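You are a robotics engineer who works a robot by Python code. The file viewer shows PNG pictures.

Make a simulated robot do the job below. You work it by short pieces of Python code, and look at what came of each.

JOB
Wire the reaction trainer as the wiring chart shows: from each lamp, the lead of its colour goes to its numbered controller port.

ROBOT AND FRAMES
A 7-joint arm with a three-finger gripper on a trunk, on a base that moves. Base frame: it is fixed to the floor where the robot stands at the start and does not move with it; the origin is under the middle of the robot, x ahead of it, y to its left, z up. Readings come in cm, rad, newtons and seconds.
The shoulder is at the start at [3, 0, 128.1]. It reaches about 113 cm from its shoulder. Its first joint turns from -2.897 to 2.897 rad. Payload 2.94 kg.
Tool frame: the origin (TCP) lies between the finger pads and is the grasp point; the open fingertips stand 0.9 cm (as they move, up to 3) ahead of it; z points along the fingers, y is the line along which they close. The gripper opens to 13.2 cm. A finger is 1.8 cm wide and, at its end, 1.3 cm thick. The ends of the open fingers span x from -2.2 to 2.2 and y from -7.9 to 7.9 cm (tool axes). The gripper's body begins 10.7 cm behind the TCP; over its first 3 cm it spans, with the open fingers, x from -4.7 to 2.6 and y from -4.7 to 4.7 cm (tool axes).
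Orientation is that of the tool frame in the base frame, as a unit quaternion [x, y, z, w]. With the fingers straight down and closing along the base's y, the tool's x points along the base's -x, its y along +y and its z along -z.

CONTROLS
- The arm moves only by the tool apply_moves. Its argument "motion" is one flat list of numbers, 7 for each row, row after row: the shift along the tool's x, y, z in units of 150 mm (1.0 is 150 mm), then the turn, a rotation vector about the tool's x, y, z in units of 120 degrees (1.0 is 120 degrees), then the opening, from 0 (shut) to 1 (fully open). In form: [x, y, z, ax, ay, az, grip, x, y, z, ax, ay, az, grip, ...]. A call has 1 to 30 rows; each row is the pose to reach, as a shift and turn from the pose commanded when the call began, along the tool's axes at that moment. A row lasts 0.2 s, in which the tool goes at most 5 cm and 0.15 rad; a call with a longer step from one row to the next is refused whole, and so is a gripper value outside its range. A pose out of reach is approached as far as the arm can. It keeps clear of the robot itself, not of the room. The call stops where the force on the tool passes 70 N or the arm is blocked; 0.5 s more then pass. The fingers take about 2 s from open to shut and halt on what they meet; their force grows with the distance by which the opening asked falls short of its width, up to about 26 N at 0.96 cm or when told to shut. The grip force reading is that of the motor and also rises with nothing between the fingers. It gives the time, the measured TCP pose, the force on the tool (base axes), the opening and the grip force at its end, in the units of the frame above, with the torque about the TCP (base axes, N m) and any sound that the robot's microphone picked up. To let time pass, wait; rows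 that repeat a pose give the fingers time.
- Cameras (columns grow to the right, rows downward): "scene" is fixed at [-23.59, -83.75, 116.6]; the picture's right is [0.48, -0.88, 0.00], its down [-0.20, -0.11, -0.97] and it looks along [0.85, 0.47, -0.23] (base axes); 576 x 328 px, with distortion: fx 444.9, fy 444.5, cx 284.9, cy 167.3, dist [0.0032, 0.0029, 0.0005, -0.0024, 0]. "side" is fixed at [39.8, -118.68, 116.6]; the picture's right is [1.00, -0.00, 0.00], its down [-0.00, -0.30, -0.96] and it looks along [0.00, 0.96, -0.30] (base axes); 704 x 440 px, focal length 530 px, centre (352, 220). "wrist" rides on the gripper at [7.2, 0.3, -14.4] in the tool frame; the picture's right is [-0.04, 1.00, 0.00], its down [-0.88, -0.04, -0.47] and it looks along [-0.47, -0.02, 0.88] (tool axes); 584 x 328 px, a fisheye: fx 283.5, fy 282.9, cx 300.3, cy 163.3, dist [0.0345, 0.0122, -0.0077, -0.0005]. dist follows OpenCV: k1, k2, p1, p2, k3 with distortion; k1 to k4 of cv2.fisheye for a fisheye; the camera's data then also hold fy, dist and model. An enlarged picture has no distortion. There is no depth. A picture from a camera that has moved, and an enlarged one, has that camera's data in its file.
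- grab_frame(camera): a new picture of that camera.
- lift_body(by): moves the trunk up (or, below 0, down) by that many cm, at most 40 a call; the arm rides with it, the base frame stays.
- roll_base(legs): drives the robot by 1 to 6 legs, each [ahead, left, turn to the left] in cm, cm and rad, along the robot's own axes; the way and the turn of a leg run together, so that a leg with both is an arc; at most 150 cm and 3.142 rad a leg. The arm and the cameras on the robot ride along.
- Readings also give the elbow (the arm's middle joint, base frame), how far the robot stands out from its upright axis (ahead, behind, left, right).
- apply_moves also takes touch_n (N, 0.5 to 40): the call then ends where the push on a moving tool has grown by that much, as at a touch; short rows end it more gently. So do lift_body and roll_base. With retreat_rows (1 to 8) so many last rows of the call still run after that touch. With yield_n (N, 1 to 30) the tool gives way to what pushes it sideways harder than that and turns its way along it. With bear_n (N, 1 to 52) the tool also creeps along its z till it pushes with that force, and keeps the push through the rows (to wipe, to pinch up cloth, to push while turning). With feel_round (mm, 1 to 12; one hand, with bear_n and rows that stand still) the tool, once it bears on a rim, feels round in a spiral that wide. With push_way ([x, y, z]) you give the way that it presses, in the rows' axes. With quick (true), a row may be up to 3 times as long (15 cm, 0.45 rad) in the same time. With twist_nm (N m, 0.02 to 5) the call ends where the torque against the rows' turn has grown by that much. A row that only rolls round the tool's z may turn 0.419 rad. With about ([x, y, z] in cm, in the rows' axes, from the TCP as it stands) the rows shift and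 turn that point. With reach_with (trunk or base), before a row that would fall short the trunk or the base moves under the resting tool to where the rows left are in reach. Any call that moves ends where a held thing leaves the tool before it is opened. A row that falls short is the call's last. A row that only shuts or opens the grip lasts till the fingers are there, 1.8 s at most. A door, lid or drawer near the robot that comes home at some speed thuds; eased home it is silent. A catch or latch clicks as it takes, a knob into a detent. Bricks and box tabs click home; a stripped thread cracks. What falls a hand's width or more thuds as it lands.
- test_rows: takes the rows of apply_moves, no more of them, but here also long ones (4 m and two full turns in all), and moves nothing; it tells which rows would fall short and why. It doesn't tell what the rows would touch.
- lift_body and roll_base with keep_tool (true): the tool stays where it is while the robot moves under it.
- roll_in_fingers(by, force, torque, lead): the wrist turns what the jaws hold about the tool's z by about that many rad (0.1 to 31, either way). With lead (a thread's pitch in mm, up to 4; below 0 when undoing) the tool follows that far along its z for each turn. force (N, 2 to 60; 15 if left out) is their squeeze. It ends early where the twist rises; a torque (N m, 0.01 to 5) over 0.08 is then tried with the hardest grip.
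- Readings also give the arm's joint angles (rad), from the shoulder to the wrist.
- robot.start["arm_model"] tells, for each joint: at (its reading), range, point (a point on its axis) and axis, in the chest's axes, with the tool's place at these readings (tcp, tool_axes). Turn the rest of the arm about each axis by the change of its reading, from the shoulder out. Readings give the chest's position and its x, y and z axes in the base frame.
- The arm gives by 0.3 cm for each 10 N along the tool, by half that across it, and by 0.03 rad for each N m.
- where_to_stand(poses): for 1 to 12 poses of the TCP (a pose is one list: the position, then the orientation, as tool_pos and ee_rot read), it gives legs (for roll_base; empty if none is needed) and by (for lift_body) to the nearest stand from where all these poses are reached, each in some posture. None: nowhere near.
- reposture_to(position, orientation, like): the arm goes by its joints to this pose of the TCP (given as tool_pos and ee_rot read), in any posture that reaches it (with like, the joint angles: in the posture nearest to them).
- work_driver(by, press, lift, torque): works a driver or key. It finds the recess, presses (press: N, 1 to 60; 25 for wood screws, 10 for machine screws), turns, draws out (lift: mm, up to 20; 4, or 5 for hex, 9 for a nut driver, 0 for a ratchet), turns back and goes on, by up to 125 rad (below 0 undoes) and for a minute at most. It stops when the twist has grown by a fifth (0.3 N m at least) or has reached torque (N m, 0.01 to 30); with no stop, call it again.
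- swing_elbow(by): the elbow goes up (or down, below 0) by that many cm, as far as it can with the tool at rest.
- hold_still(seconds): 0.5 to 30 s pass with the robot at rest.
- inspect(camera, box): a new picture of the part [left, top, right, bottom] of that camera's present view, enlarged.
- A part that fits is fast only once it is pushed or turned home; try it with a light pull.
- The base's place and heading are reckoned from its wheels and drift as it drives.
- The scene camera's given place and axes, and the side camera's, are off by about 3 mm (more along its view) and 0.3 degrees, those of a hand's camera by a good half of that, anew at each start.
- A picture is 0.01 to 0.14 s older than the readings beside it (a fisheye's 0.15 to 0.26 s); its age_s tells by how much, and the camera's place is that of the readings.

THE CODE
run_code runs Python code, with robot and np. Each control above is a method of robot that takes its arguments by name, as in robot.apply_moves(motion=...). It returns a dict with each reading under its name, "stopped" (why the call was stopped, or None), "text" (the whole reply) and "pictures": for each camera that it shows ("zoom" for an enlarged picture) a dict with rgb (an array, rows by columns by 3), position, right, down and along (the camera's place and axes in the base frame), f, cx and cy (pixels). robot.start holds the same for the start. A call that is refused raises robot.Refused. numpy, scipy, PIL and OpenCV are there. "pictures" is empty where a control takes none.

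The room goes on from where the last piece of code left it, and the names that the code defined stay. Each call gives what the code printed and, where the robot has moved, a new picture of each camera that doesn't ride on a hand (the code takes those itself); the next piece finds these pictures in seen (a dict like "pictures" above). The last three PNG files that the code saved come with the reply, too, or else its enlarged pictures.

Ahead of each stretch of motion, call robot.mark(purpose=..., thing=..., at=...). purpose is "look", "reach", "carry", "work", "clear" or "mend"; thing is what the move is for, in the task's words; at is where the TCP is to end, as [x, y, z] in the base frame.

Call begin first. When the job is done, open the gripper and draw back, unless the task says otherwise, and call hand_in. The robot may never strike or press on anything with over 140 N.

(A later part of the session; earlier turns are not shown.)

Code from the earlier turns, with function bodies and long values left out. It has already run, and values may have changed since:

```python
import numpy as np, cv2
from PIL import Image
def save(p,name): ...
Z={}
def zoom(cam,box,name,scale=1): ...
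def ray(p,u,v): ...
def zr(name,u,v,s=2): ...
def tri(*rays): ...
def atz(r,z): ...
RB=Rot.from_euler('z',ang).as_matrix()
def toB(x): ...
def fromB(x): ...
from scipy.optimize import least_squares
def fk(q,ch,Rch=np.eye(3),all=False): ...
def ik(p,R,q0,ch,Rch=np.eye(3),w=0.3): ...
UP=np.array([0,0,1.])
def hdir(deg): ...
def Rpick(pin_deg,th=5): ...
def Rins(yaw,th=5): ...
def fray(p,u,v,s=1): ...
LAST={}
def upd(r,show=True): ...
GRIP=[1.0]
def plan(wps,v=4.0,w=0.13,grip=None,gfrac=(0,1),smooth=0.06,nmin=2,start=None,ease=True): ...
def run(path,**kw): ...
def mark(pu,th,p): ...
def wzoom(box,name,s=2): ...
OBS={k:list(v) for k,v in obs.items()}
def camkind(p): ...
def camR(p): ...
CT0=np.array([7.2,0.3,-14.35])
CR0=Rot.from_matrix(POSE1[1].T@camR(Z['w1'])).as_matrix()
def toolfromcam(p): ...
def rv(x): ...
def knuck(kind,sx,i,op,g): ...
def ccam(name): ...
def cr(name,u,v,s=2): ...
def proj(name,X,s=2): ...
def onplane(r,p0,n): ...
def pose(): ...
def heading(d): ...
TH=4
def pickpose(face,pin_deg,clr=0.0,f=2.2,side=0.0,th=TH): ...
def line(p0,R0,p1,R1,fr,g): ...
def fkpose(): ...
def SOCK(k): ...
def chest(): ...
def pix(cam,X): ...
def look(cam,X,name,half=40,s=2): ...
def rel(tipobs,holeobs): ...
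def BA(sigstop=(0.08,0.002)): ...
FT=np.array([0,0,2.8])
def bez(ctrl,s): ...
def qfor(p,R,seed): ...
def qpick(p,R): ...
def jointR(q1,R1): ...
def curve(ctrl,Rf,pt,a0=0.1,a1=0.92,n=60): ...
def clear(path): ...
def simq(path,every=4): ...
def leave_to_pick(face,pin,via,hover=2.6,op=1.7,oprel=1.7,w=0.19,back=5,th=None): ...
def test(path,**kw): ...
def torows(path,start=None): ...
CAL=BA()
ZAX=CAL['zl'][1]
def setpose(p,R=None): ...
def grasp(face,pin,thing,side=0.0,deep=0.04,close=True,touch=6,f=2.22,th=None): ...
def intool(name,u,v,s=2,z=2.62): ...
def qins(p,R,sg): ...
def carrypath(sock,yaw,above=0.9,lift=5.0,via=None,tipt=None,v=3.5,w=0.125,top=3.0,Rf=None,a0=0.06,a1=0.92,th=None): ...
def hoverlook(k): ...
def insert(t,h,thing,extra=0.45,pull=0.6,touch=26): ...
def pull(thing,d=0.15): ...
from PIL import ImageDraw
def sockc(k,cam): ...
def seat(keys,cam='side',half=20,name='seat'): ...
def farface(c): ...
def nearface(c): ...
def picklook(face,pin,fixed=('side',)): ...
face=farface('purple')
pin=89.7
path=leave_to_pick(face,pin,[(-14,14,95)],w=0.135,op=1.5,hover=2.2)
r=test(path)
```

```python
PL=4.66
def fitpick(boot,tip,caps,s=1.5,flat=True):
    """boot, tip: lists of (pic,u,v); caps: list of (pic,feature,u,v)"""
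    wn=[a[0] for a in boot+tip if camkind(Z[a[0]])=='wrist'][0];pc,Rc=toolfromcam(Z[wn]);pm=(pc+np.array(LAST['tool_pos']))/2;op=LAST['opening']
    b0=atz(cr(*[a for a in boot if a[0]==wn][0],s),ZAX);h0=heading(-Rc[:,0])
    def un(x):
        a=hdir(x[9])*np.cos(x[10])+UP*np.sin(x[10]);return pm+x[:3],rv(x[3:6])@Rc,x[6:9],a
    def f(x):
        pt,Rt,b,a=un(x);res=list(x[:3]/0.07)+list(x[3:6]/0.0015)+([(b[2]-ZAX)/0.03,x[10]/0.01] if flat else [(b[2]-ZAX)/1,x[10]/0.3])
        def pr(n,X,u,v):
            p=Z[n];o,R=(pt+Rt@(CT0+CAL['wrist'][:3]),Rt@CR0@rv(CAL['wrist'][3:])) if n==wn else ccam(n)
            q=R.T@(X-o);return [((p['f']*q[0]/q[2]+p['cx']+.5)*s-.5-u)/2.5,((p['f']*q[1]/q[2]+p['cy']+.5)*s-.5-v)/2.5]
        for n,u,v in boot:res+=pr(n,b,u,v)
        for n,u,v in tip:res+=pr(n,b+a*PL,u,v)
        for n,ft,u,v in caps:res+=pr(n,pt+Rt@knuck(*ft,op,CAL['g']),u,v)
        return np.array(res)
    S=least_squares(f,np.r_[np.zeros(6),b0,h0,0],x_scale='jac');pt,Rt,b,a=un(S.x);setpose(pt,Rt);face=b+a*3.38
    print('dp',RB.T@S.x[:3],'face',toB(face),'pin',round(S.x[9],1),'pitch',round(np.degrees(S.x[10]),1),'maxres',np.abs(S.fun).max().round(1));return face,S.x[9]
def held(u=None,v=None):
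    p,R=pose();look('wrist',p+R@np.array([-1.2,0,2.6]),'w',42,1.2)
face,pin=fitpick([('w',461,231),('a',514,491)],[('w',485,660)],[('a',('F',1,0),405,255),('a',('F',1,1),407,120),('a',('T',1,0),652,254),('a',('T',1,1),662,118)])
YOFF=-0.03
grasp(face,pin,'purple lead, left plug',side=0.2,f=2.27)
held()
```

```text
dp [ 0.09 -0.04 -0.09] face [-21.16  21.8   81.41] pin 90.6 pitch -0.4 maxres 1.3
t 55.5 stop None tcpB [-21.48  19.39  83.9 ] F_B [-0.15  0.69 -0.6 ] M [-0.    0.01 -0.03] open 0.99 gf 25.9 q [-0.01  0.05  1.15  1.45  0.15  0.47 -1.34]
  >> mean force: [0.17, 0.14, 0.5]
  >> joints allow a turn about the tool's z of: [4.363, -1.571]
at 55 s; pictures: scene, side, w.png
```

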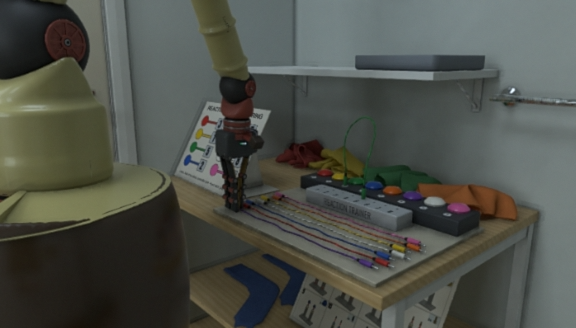

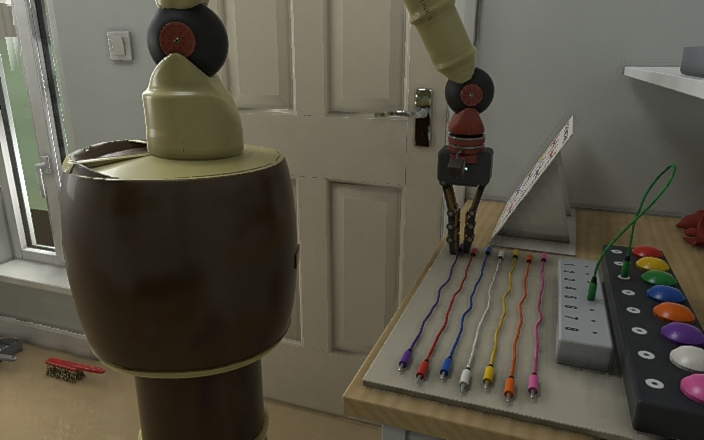

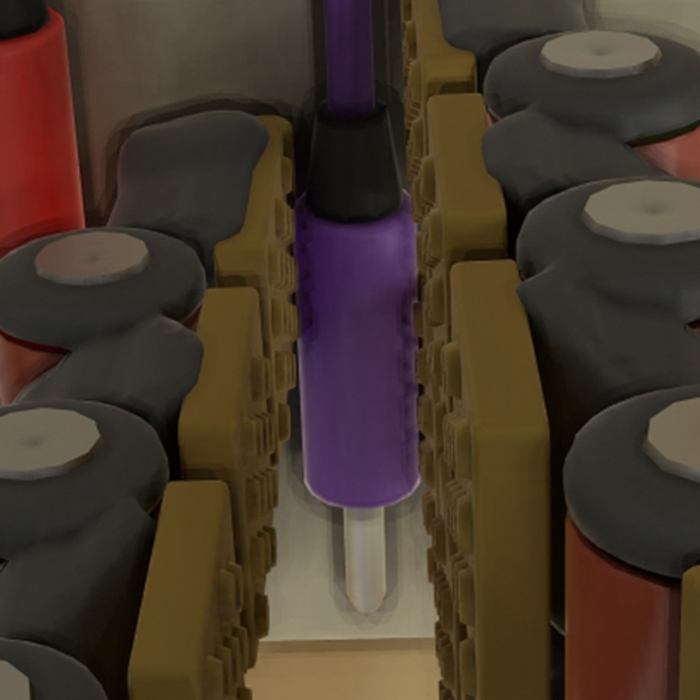

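```python
print('tip now',intool('w',365,597,1.2))
TIPT=np.array([-3.4,0.0,2.72])
path=carrypath(SOCK('P4'),-12,top=2.5)
clear(path);r=test(path)
def hoverlook(k,fixed=('side',)):
    X=SOCK(k)
    if 'side' in fixed:look('side',X+UP*1.5,'a',40,1.2)
    if 'scene' in fixed:look('scene',X+UP*1.5,'b',32,1.5)
    look('wrist',X+UP*0.8,'w',36,1.2)
if 'every row' in r['text']:
    mark('carry','purple lead to port 4',path[-1][0]);run(path);hoverlook('P4',('side','scene'))
```

```text
tip now [-3.56 -0.03  2.62]
rows 19 clearance floor 1.0 chart 8.6 shelf 99.0
test: every row is in reach
t 60.3 stop None tcpB [-2.49  1.22 88.87] F_B [ 0.27  1.28 -0.4 ] M [ 0.02 -0.   -0.02] open 0.99 gf 26.4 q [ 0.18  0.17  1.68  1.08 -2.74  1.31 -0.07]
  >> joints allow a turn about the tool's z of: [2.967, -2.967]
at 60 s; pictures: scene, side, a.png, b.png, w.png
```

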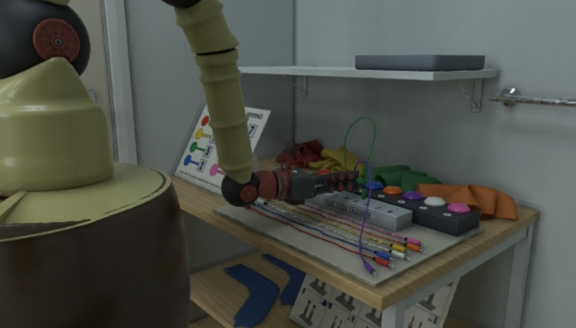

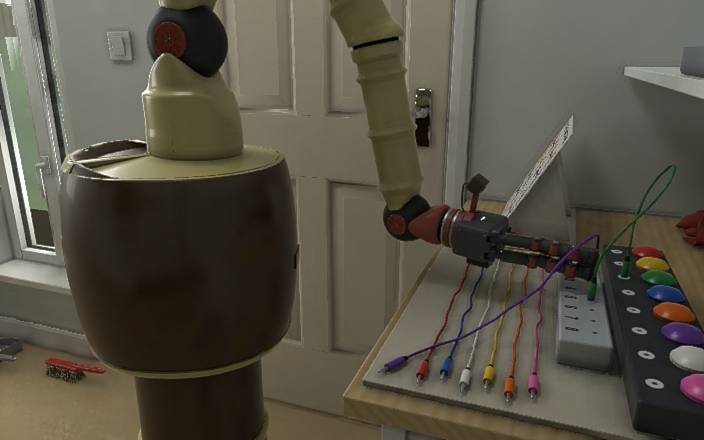

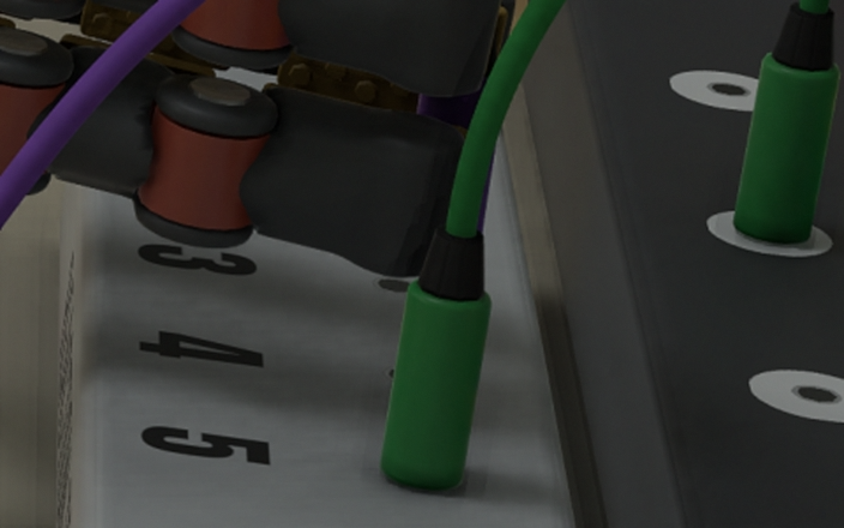

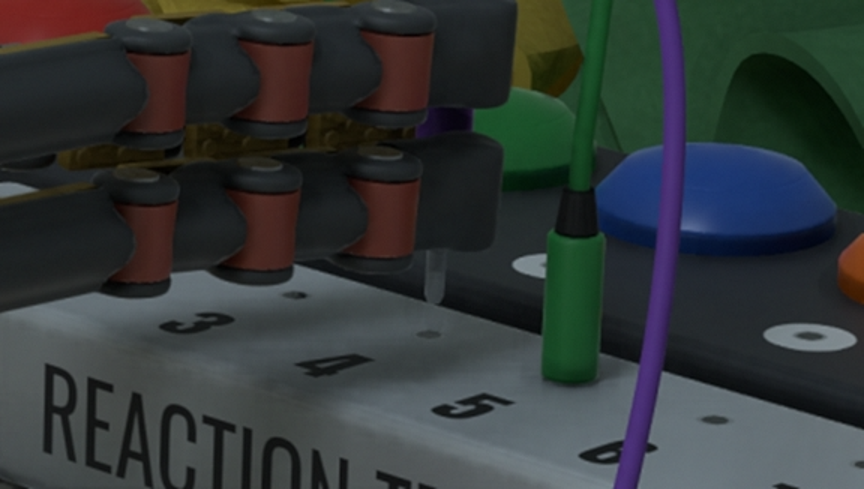

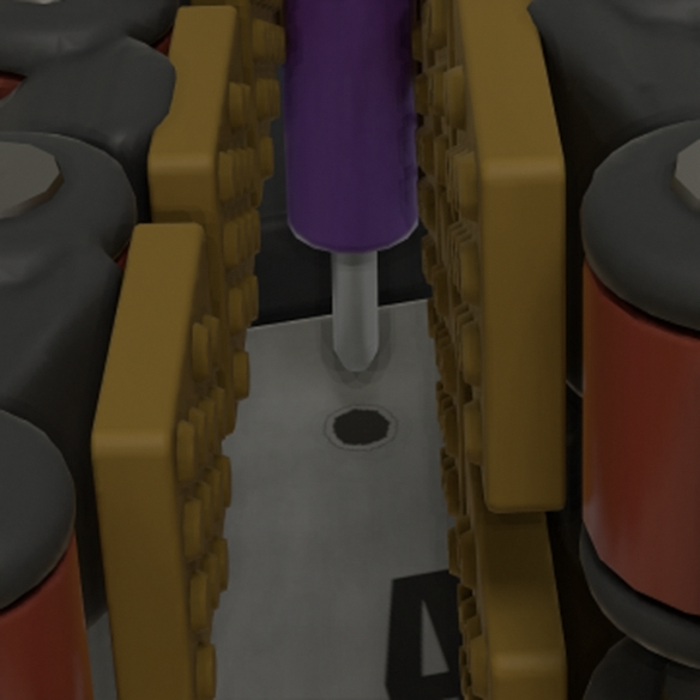

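```python
t,h=rel([('b',435,295,1.5),('w',356,352,1.2)],[('b',429,334,1.5),('w',361,427,1.2)])
if np.linalg.norm((h-t)[:2])<0.4:
    insert(t,h,'purple plug into port 4',extra=0.38,pull=0.65)
    look('wrist',SOCK('P4')+UP*1.2,'w',36,1.0);look('side',fromB([-23,-21,81.5]),'a',40,1.2)
```

```text
tip [-0.09  0.56 85.29] [0.02 0.02] hole [-0.18  0.57 84.59] [0.01 0.01] hole-tip [-0.09  0.01 -0.69]
tip in tool [-3.47 -0.04  2.52] D 2.37
t 64.3 stop None tcpB [-2.57  1.24 87.04] F_B [ 1.29 -2.29 -3.6 ] M [-0.09  0.04 -0.09] open 0.99 gf 25.2 q [ 0.18  0.25  1.67  1.04 -2.74  1.34 -0.07]
  >> mean force: [-0.21, -2.89, -3.29]
  >> joints allow a turn about the tool's z of: [2.967, -2.967]
  >> heard: snap
went [-0.37  0.06 -1.93] home at -1.99
at 64 s; pictures: scene, side, w.png, a.png
```

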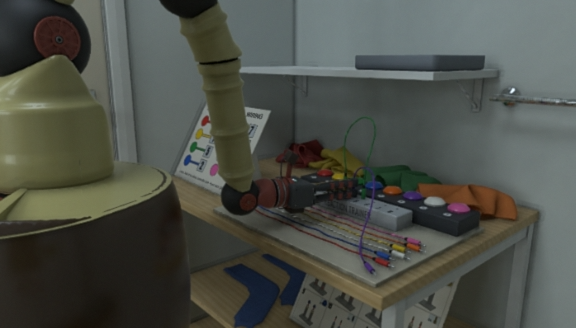

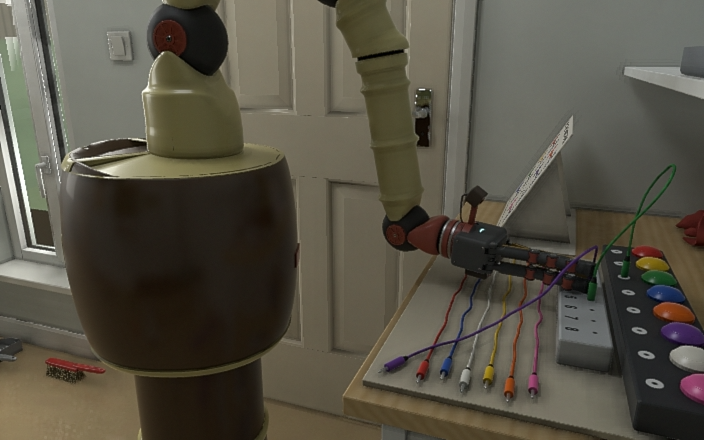

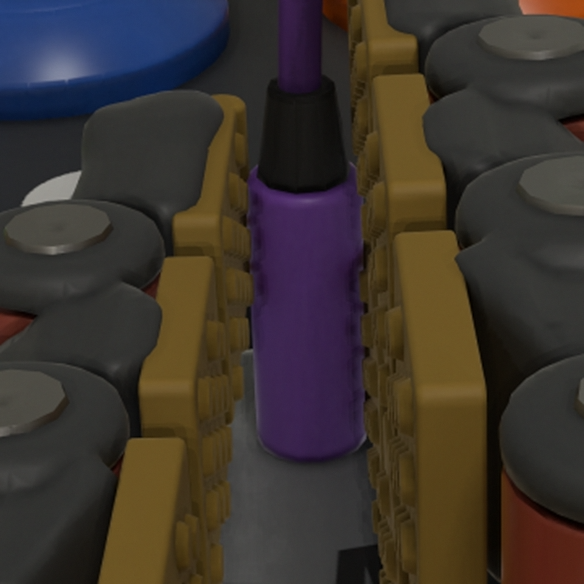

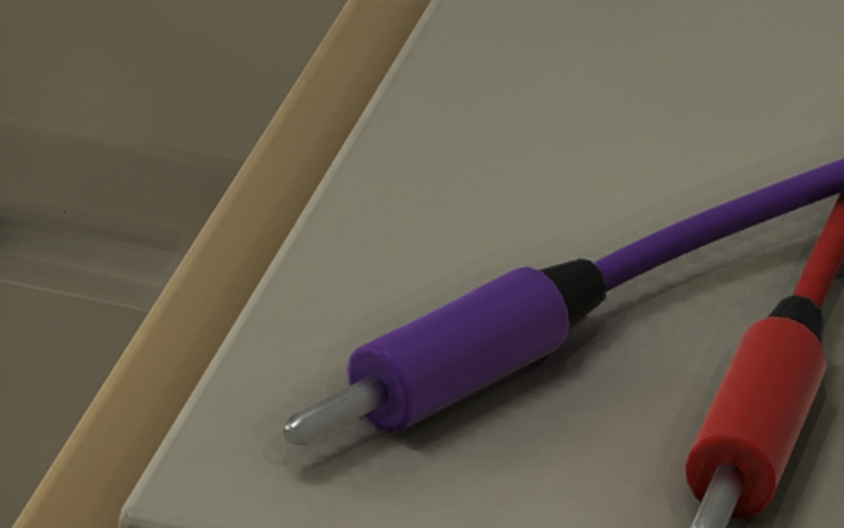

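```python
def freeplug(name,tip,boot,s):
    t=atz(cr(name,*tip,s),ZAX);b=atz(cr(name,*boot,s),ZAX);a=(t-b)/np.linalg.norm(t-b);print('tip',toB(t),'boot',toB(b),'len',np.linalg.norm(t-b).round(2),'pin',heading(a).round(1));return (t+b)/2+a*(3.38-PL/2),heading(a)
face,pin=freeplug('a',(298,429),(603,275),1.2)
path=leave_to_pick(face,pin,[(-17,5,101),(-27,-12,100)],w=0.21,op=1.7,hover=2.4,back=7)
clear(path);simq(path);r=test(path)
if 'every row' in r['text']:
    mark('reach','purple lead, right plug',path[-1][0]);run(path,quick=True);picklook(face,pin)
```

```text
tip [-23.5  -24.49  81.44] boot [-21.14 -20.3   81.44] len 4.81 pin -119.4
rows 28 clearance floor -0.1 chart 18.1 shelf 99.0
0 ftip [ 0.03  0.45 86.78] [ 0.19  0.26  1.66  1.05 -2.75  1.34 -0.06] 0.0
4 ftip [-6.66  1.38 90.95] [ 0.01  0.04  1.64  1.32 -2.42  1.35  0.03] 0.0
8 ftip [-13.54  -0.6   95.02] [-0.19 -0.09  1.49  1.35 -1.54  1.24  0.19] 0.0
12 ftip [-17.92  -4.43  96.38] [-0.07 -0.13  1.42  1.24 -1.03  1.25  0.44] 0.0
16 ftip [-20.77  -9.14  95.89] [ 0.17 -0.19  1.4   1.17 -0.7   1.22  0.79] 0.0
20 ftip [-22.28 -14.24  93.66] [ 0.45 -0.26  1.44  1.13 -0.43  1.09  1.18] 0.0
24 ftip [-22.35 -19.3   89.1 ] [ 0.71 -0.29  1.52  1.11 -0.18  0.88  1.58] 0.0
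27 ftip [-21.76 -21.41  83.51] [ 0.79 -0.21  1.58  1.05 -0.1   0.73  1.72] 0.0
test: every row is in reach
t 72.0 stop None tcpB [-21.4  -21.21  86.44] F_B [ 0.29 -0.21  1.1 ] M [-0.02 -0.02  0.05] open 1.68 gf 0.0 q [ 0.78 -0.19  1.52  1.1  -0.1   0.71  1.74]
  >> joints allow a turn about the tool's z of: [1.222, -4.712]
at 72 s; pictures: scene, side, a.png, w.png
```

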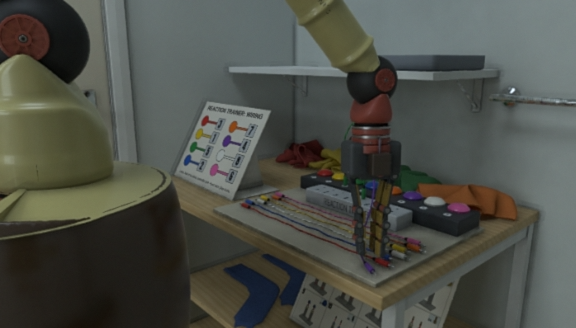

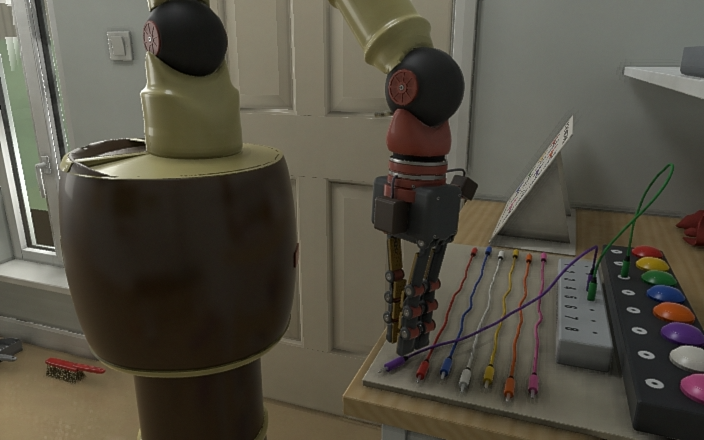

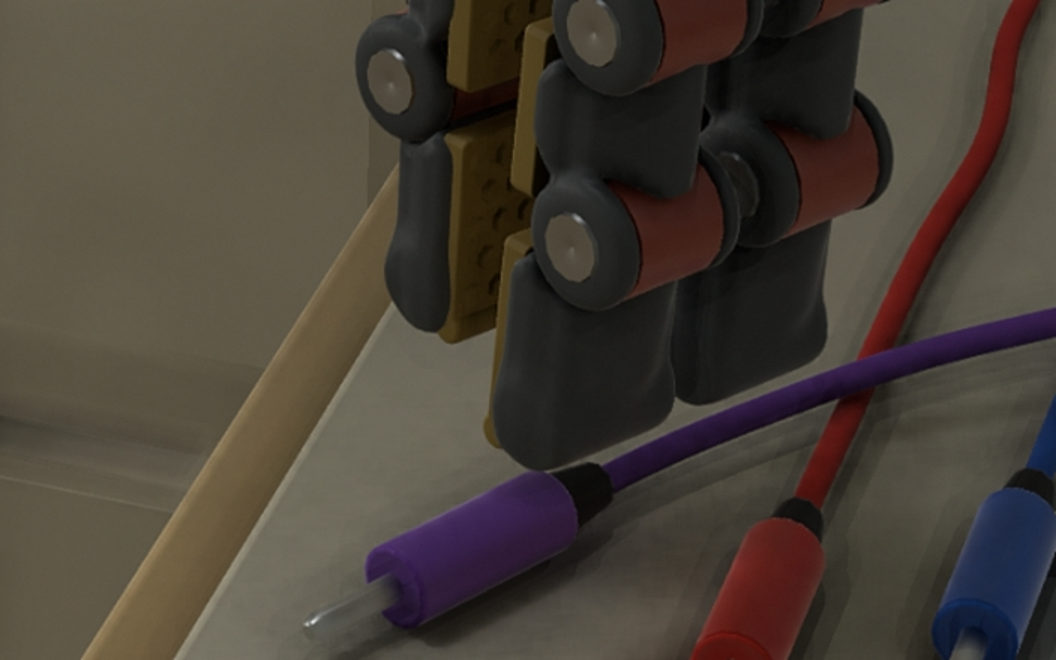

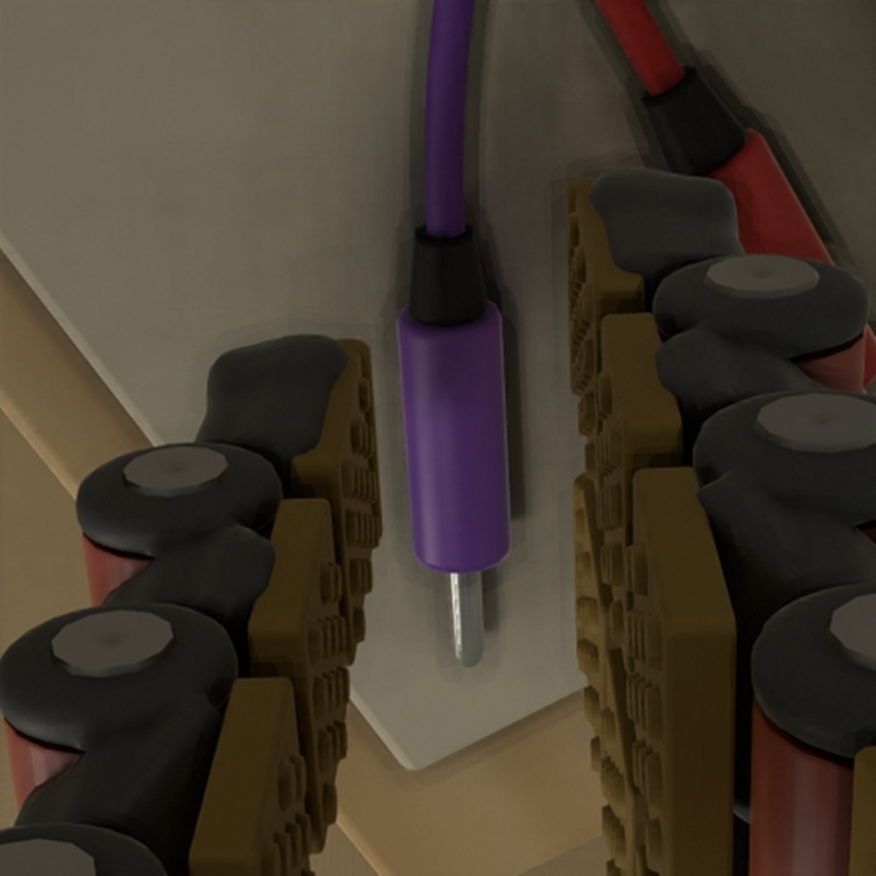

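```python
face,pin=fitpick([('w',444,232),('a',606,479)],[('w',467,650),('a',318,624)],[('a',('F',-1,0),570,247),('a',('T',-1,0),390,82),('a',('F',-1,1),592,32)])
grasp(face,pin,'purple lead, right plug',side=-0.22,f=2.24)
held()
```

```text
dp [-0.06  0.04 -0.03] face [-22.86 -23.35  81.44] pin -119.2 pitch -0.3 maxres 1.9
t 75.0 stop None tcpB [-21.93 -20.91  83.98] F_B [-0.25  0.66 -1.3 ] M [ 0.01 -0.04  0.07] open 1.0 gf 26.4 q [ 0.78 -0.15  1.54  1.09 -0.11  0.67  1.74]
  >> mean force: [0.03, -0.09, 0.07]
  >> joints allow a turn about the tool's z of: [1.222, -4.712]
at 75 s; pictures: scene, side, w.png
```

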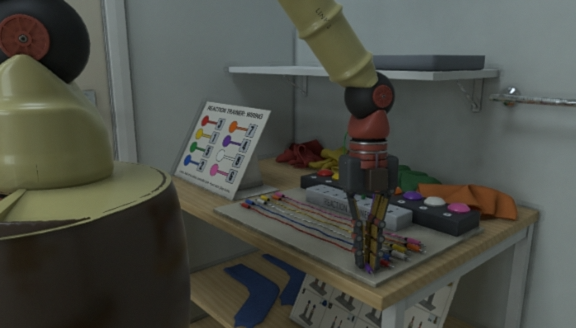

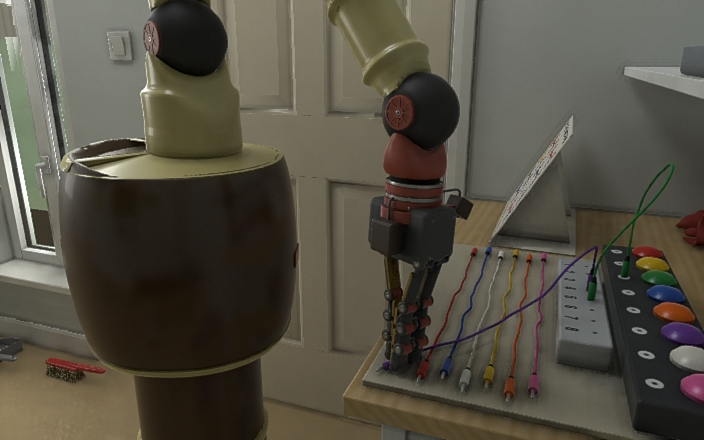

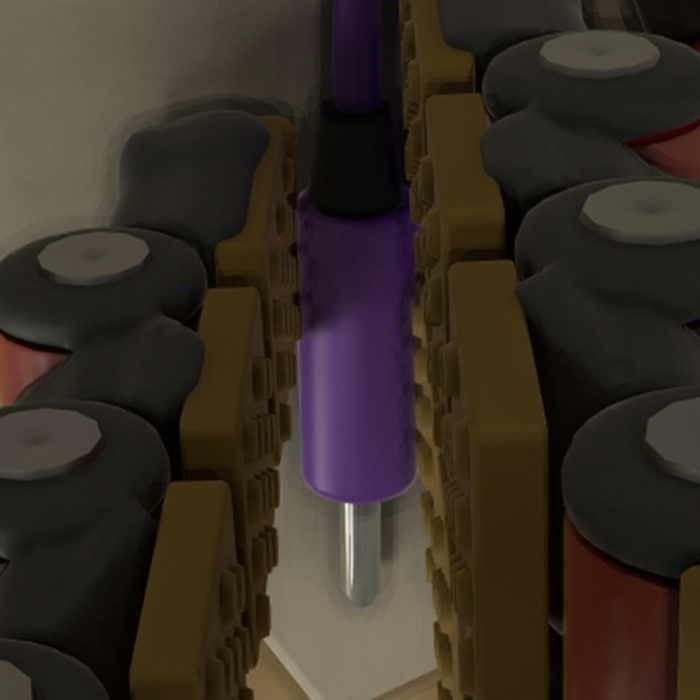

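```python
print('tip now',intool('w',361,591,1.2))
TIPT=np.array([-3.45,-0.03,2.62])
def carryto(k,yaw,thing,fixed=('side',),quick=False,**kw):
    path=carrypath(SOCK(k),yaw,**kw);clear(path);r=test(path)
    if 'every row' in r['text']:
        mark('carry',thing,path[-1][0]);run(path,**({'quick':True} if quick else {}));hoverlook(k,fixed)
carryto('L_purple',9,'purple lead to purple lamp',top=2.5)
```

```text
tip now [-3.5  -0.06  2.62]
rows 17 clearance floor 1.0 chart 33.5 shelf 20.4
test: every row is in reach
t 78.9 stop None tcpB [  2.48 -10.02  88.96] F_B [-0.13 -0.8  -1.1 ] M [ 0.01  0.01 -0.04] open 0.96 gf 25.8 q [0.7  0.34 1.51 1.   2.62 1.25 0.14]
  >> joints allow a turn about the tool's z of: [2.967, -3.142]
at 79 s; pictures: scene, side, a.png, w.png
```

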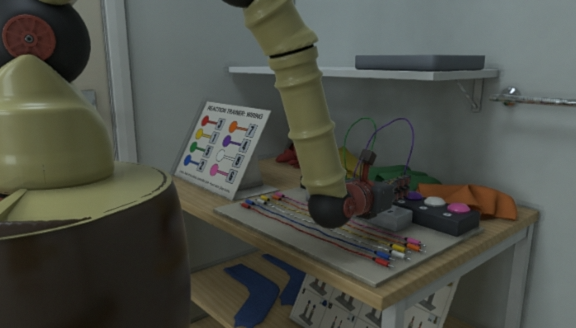

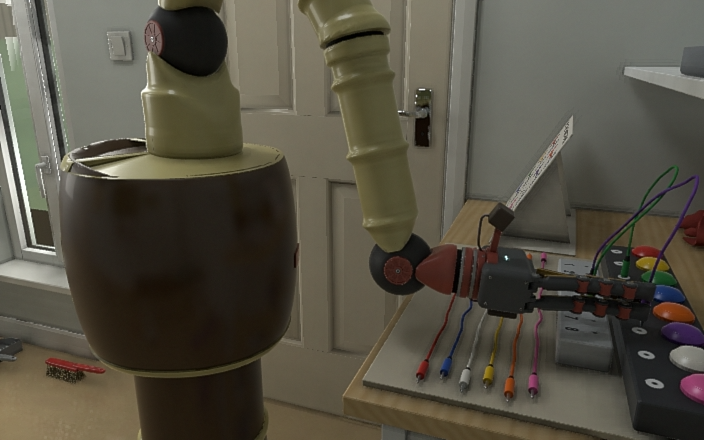

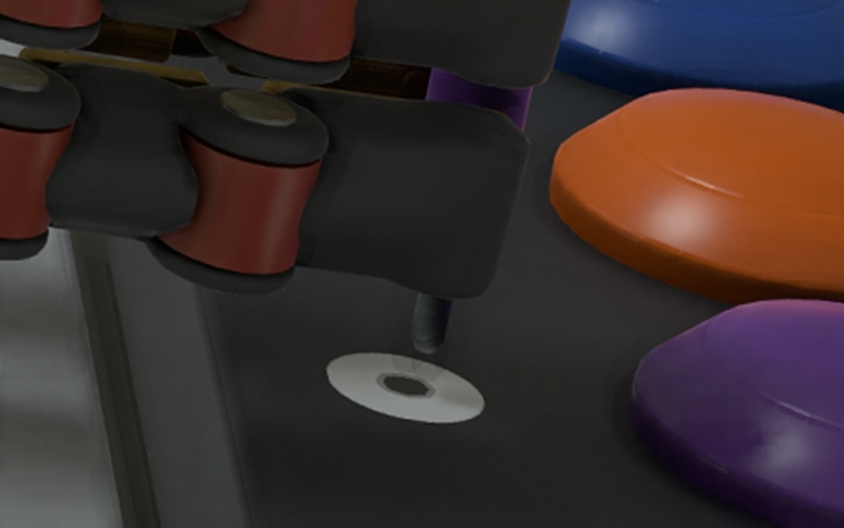

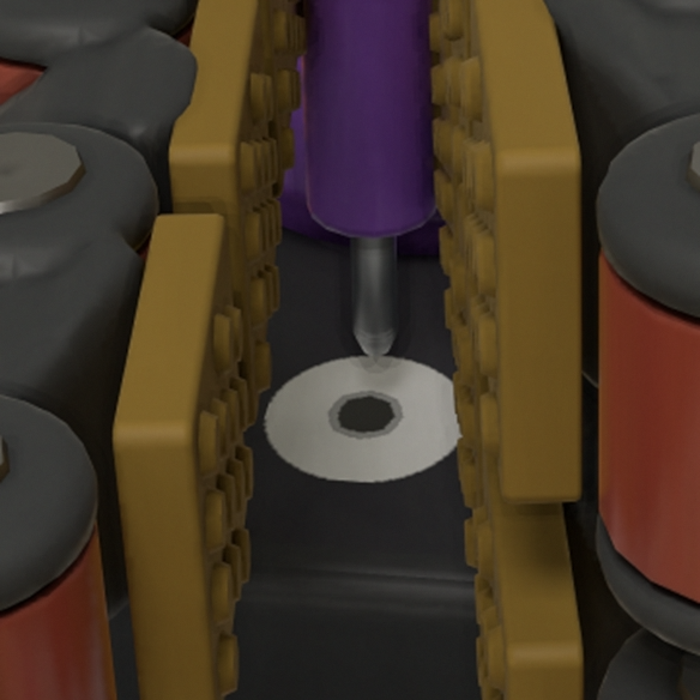

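```python
t,h=rel([('a',429,336,1.2),('w',375,337,1.2)],[('a',406,385,1.2),('w',366,414,1.2)])
if np.linalg.norm((h-t)[:2])<0.4:
    insert(t,h,'purple plug into purple lamp socket',extra=0.38,pull=0.68)
    look('wrist',SOCK('L_purple')+UP*1.2,'w',36,1.0);seat(['L_purple'])
```

```text
tip [ 5.04 -9.81 85.33] [0.04 0.04] hole [ 4.92 -9.73 84.64] [0.05 0.05] hole-tip [-0.12  0.08 -0.69]
tip in tool [-3.63 -0.04  2.77] D 2.37
t 83.0 stop None tcpB [ 2.5  -9.95 87.1 ] F_B [-0.53  2.26 -2.2 ] M [ 0.05 -0.01  0.06] open 0.96 gf 25.7 q [0.7  0.42 1.48 0.99 2.62 1.28 0.12]
  >> mean force: [0.67, 1.87, -0.85]
  >> joints allow a turn about the tool's z of: [2.967, -3.142]
went [-0.26  0.06 -1.92] home at -1.99
at 83 s; pictures: scene, side, w.png, seat.png
```

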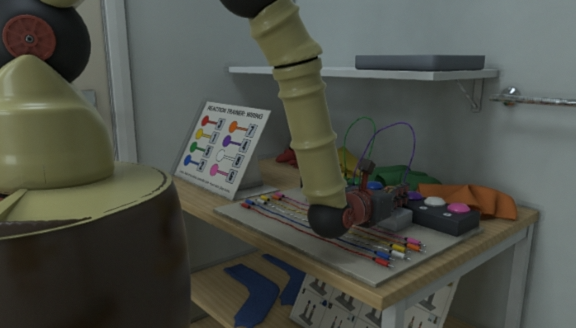

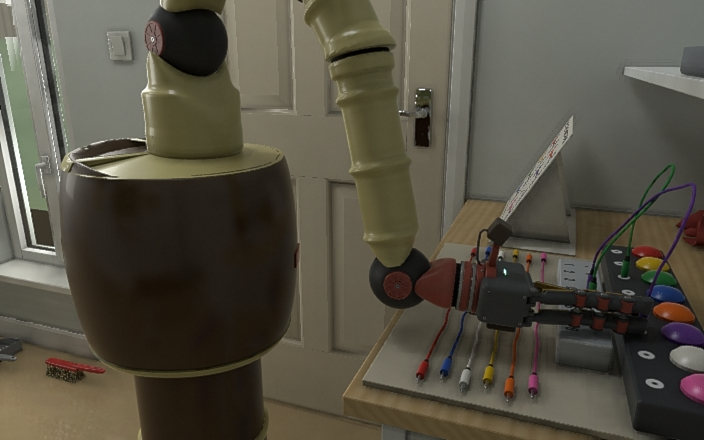

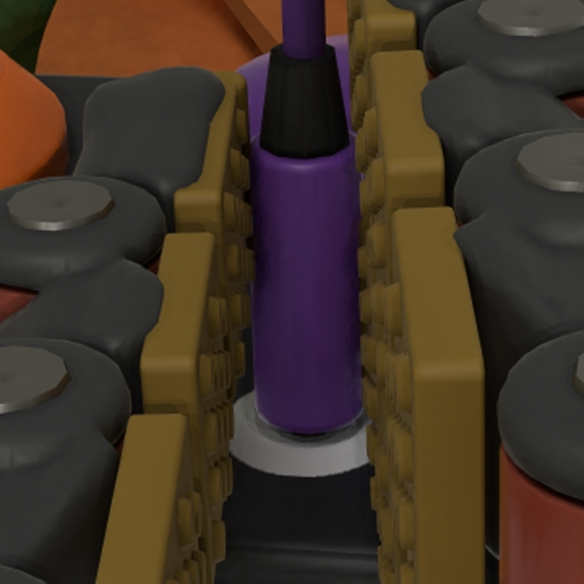

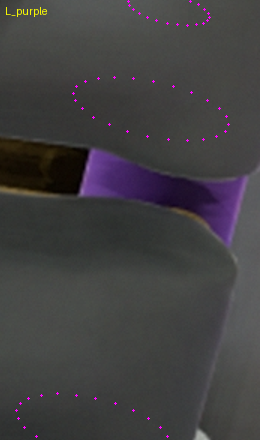

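```python
def press(thing,D=1.05,touch=28):
    p0,R0=pose();zs=list(np.arange(0.25,D-0.05,0.17))+[D,D,D];mark('work',thing,p0-UP*D)
    return run([(p0-UP*dz,R0,0.0) for dz in zs],touch_n=touch)
press('press purple plug home in purple lamp socket')
look('wrist',SOCK('L_purple')+UP*1.2,'w',36,1.0);
```

```text
t 84.8 stop None tcpB [  2.39 -10.11  87.  ] F_B [-7.14  2.23 13.5 ] M [ 0.11 -0.23  0.08] open 0.96 gf 25.9 q [0.7  0.45 1.48 0.97 2.62 1.3  0.12]
  >> mean force: [-5.14, 3.49, 14.32]
  >> joints allow a turn about the tool's z of: [2.967, -3.142]
  >> heard: snap
at 85 s; pictures: scene, side, w.png
```

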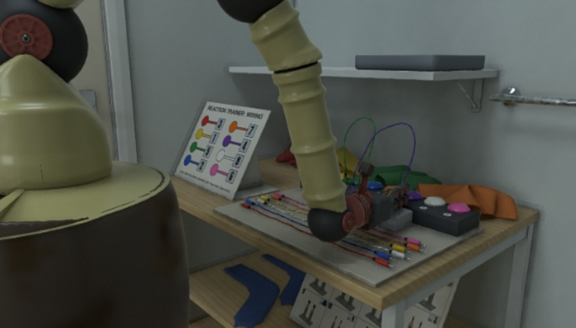

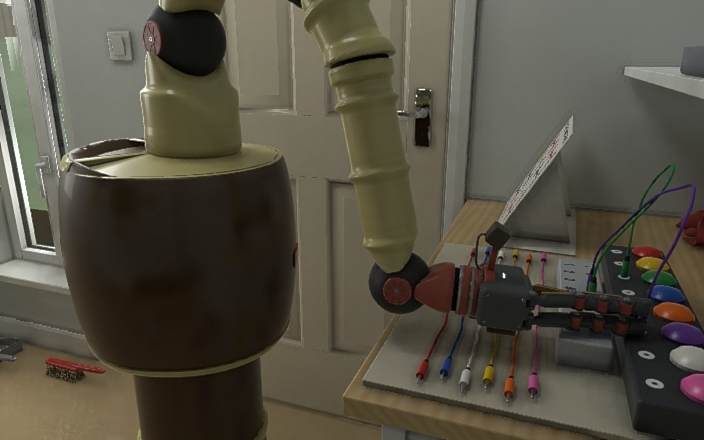

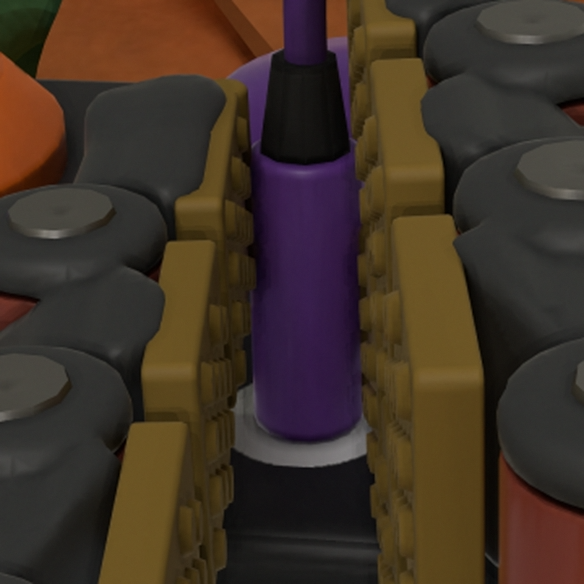

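```python
def pull(thing,d=0.15):
    p0,R0=pose();mark('work','light pull on '+thing,p0+UP*d);zs=[d*.45,d*.8] if d>0.3 else []
    return run([(p0+UP*z,R0,0.0) for z in zs+[d]*3])
pull('purple plug',0.92)
look('wrist',SOCK('L_purple')+UP*1.2,'w',36,1.0);
face=farface('blue');pin=90
path=leave_to_pick(face,pin,[(-17,-11,101),(-24,10,100)],w=0.21,op=1.3,hover=1.6,back=7)
clear(path);simq(path);r=test(path)
```

```text
t 85.9 stop None tcpB [  2.39 -10.11  87.05] F_B [-0.19  1.64 -5.  ] M [0.02 0.07 0.05] open 0.96 gf 25.8 q [0.7  0.42 1.48 0.99 2.62 1.28 0.12]
  >> mean force: [0.65, 1.93, -4.28]
  >> joints allow a turn about the tool's z of: [2.967, -3.142]
rows 27 clearance floor -0.1 chart 4.6 shelf 23.2
0 ftip [ 5.22 -9.81 86.84] [0.71 0.43 1.47 0.98 2.61 1.28 0.13] 0.0
4 ftip [-2.   -9.84 90.77] [0.85 0.2  1.52 1.2  2.35 1.3  0.07] 0.0
8 ftip [-10.5   -5.88  95.04] [ 1.01  0.02  1.4   1.28  1.5   1.22 -0.06] 0.0
12 ftip [-15.27  -0.15  96.29] [ 0.87 -0.06  1.33  1.22  1.01  1.22 -0.29] 0.0
16 ftip [-17.73   6.24  95.44] [ 0.6  -0.14  1.33  1.18  0.67  1.15 -0.6 ] 0.0
20 ftip [-18.24  12.74  92.55] [ 0.31 -0.19  1.37  1.15  0.4   0.99 -0.94] 0.0
24 ftip [-16.81  18.61  86.38] [ 0.05 -0.14  1.44  1.08  0.12  0.75 -1.29] 0.0
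26 ftip [-16.25  19.58  82.71] [ 0.03 -0.06  1.47  1.03  0.11  0.69 -1.32] 0.0
test: every row is in reach
at 86 s; pictures: scene, side, w.png
```

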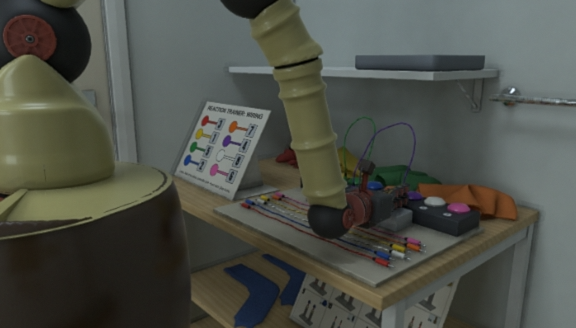

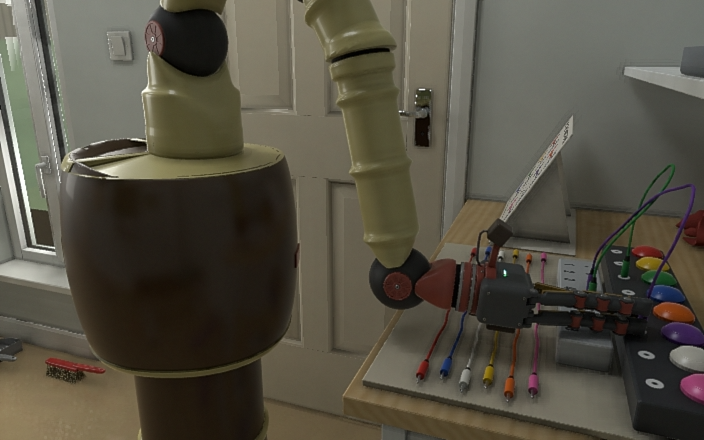

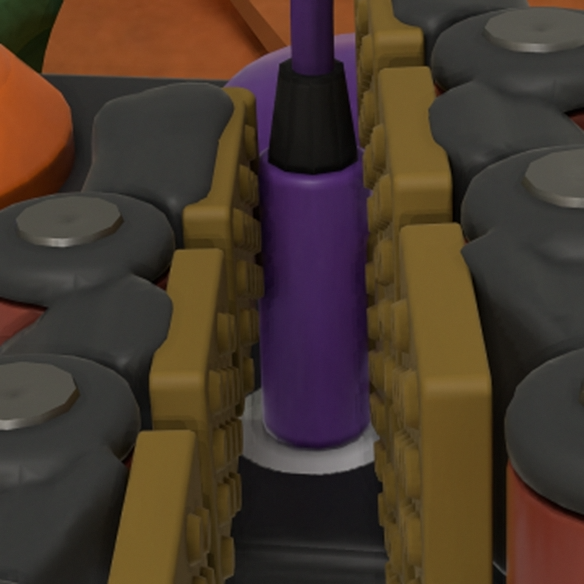

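```python
def leave_to_pick(face,pin,via,hover=2.6,op=1.7,oprel=1.7,w=0.19,back=5,th=None,shift=0.0,rise=0.5,a0=0.1):
    p0,R0=pose();pg,Rg=pickpose(face,pin,th=TH if th is None else th);ph=pg+UP*hover;q1=qpick(ph,Rg)
    f1=ph+Rg@FT;hb=-R0[:,2].copy();hb[2]=0;s0=(p0+hb*0.6+UP*0.15,R0)
    pre=[(p0,R0,oprel/13.2),(s0[0],R0,oprel/13.2)];f0=s0[0]+R0@FT
    wps=curve([f0,f0+hb*back+UP*back*rise+R0[:,1]*shift]+[fromB(x) for x in via]+[f1+UP*7,f1],jointR(q1,Rg),FT,a0=a0)
    g=GRIP[0];GRIP[0]=oprel/13.2;path=pre+plan(wps,v=4,w=w,smooth=0.01,start=s0,grip=op/13.2,gfrac=(.5,.501));GRIP[0]=g
    return path
def gopick(face,pin,via,thing,fixed=('side',),**kw):
    path=leave_to_pick(face,pin,via,**kw);clear(path);r=test(path)
    if 'every row' in r['text']:
        mark('reach',thing,path[-1][0]);run(path,**({'quick':True} if kw.get('w',.19)>0.14 else {}));picklook(face,pin,fixed)
gopick(face,pin,[(-17,-11,101),(-24,10,100)],'blue lead, left plug',w=0.2,op=1.28,hover=1.9,back=7)
```

```text
rows 28 clearance floor -0.1 chart 4.6 shelf 23.2
test: every row is in reach
t 93.4 stop None tcpB [-16.26  19.66  85.93] F_B [-0.27 -0.42  0.7 ] M [ 0.01 -0.01 -0.02] open 1.23 gf 0.0 q [ 0.02 -0.04  1.38  1.11  0.11  0.66 -1.31]
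  >> joints allow a turn about the tool's z of: [4.363, -1.571]
at 93 s; pictures: scene, side, a.png, w.png
```

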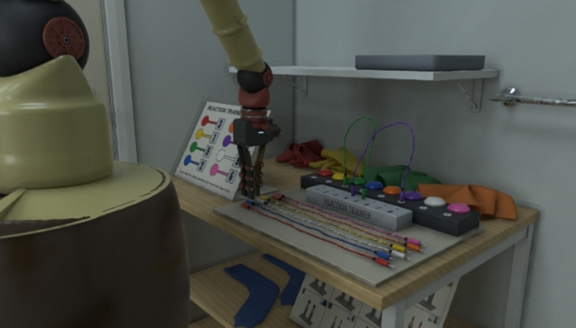

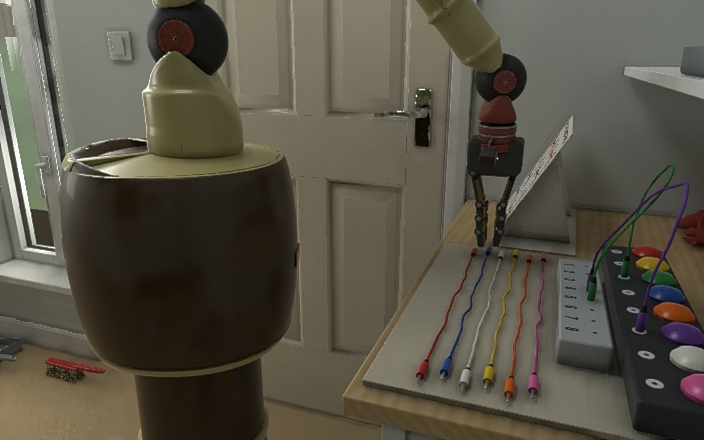

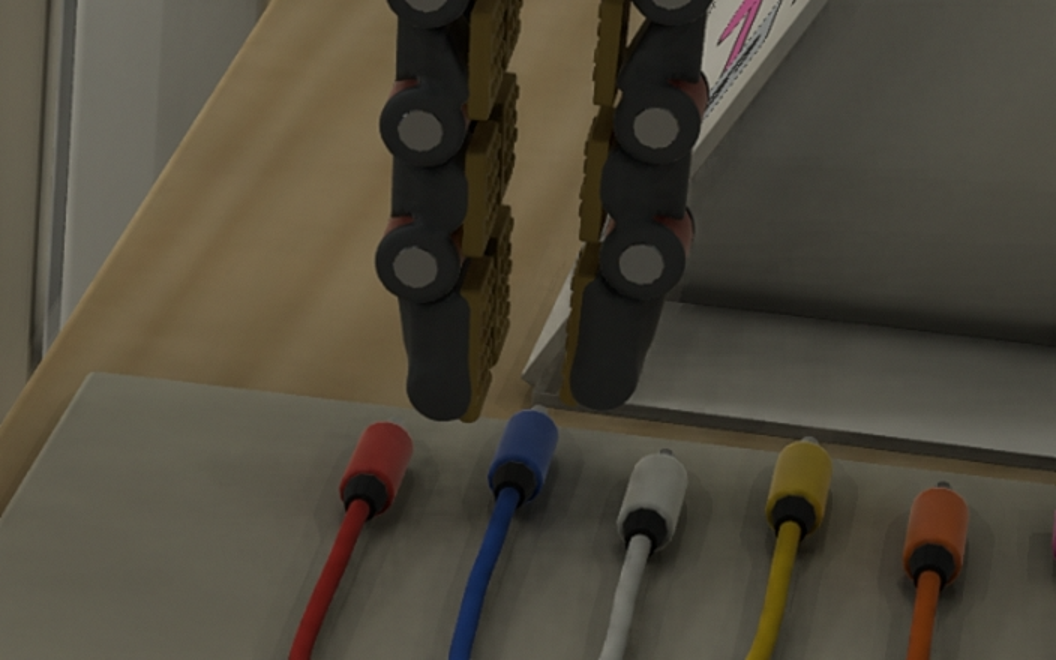

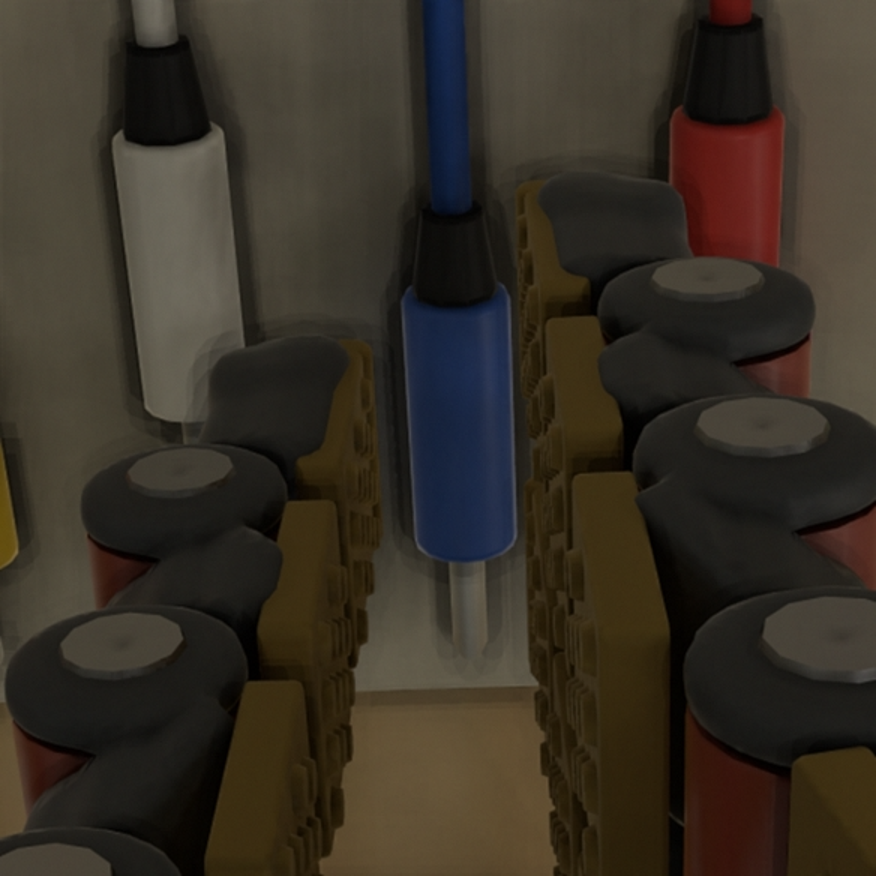

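```python
face,pin=fitpick([('w',451,208),('a',510,494)],[('w',470,645)],[('a',('F',1,0),415,267),('a',('F',1,1),420,131),('a',('T',1,0),641,264),('a',('T',1,1),656,129)])
pt,Rt=pose()
for nm,u,v in [('red',730,22),('blue',451,208),('white',157,42)]:print(nm,Rt.T@(atz(cr('w',u,v,1.5),ZAX)-pt))
YOFF=0.025
grasp(face,pin,'blue lead, left plug',side=-0.04,f=2.24,touch=5)
held();look('side',face,'a',40,1.2);
```

```text
dp [ 0.09 -0.02 -0.01] face [-16.28  21.8   81.41] pin 90.1 pitch -0.3 maxres 1.1
red [3.07 2.63 4.29]
blue [1.51 0.19 4.4 ]
white [ 3.09 -2.26  4.29]
t 96.2 stop None tcpB [-16.34  19.39  83.88] F_B [-0.22  0.02  0.  ] M [ 0.02 -0.   -0.01] open 0.96 gf 26.2 q [ 0.02  0.    1.39  1.09  0.11  0.63 -1.32]
  >> mean force: [0.22, -0.01, -0.01]
  >> joints allow a turn about the tool's z of: [4.363, -1.571]
at 96 s; pictures: scene, side, w.png, a.png
```

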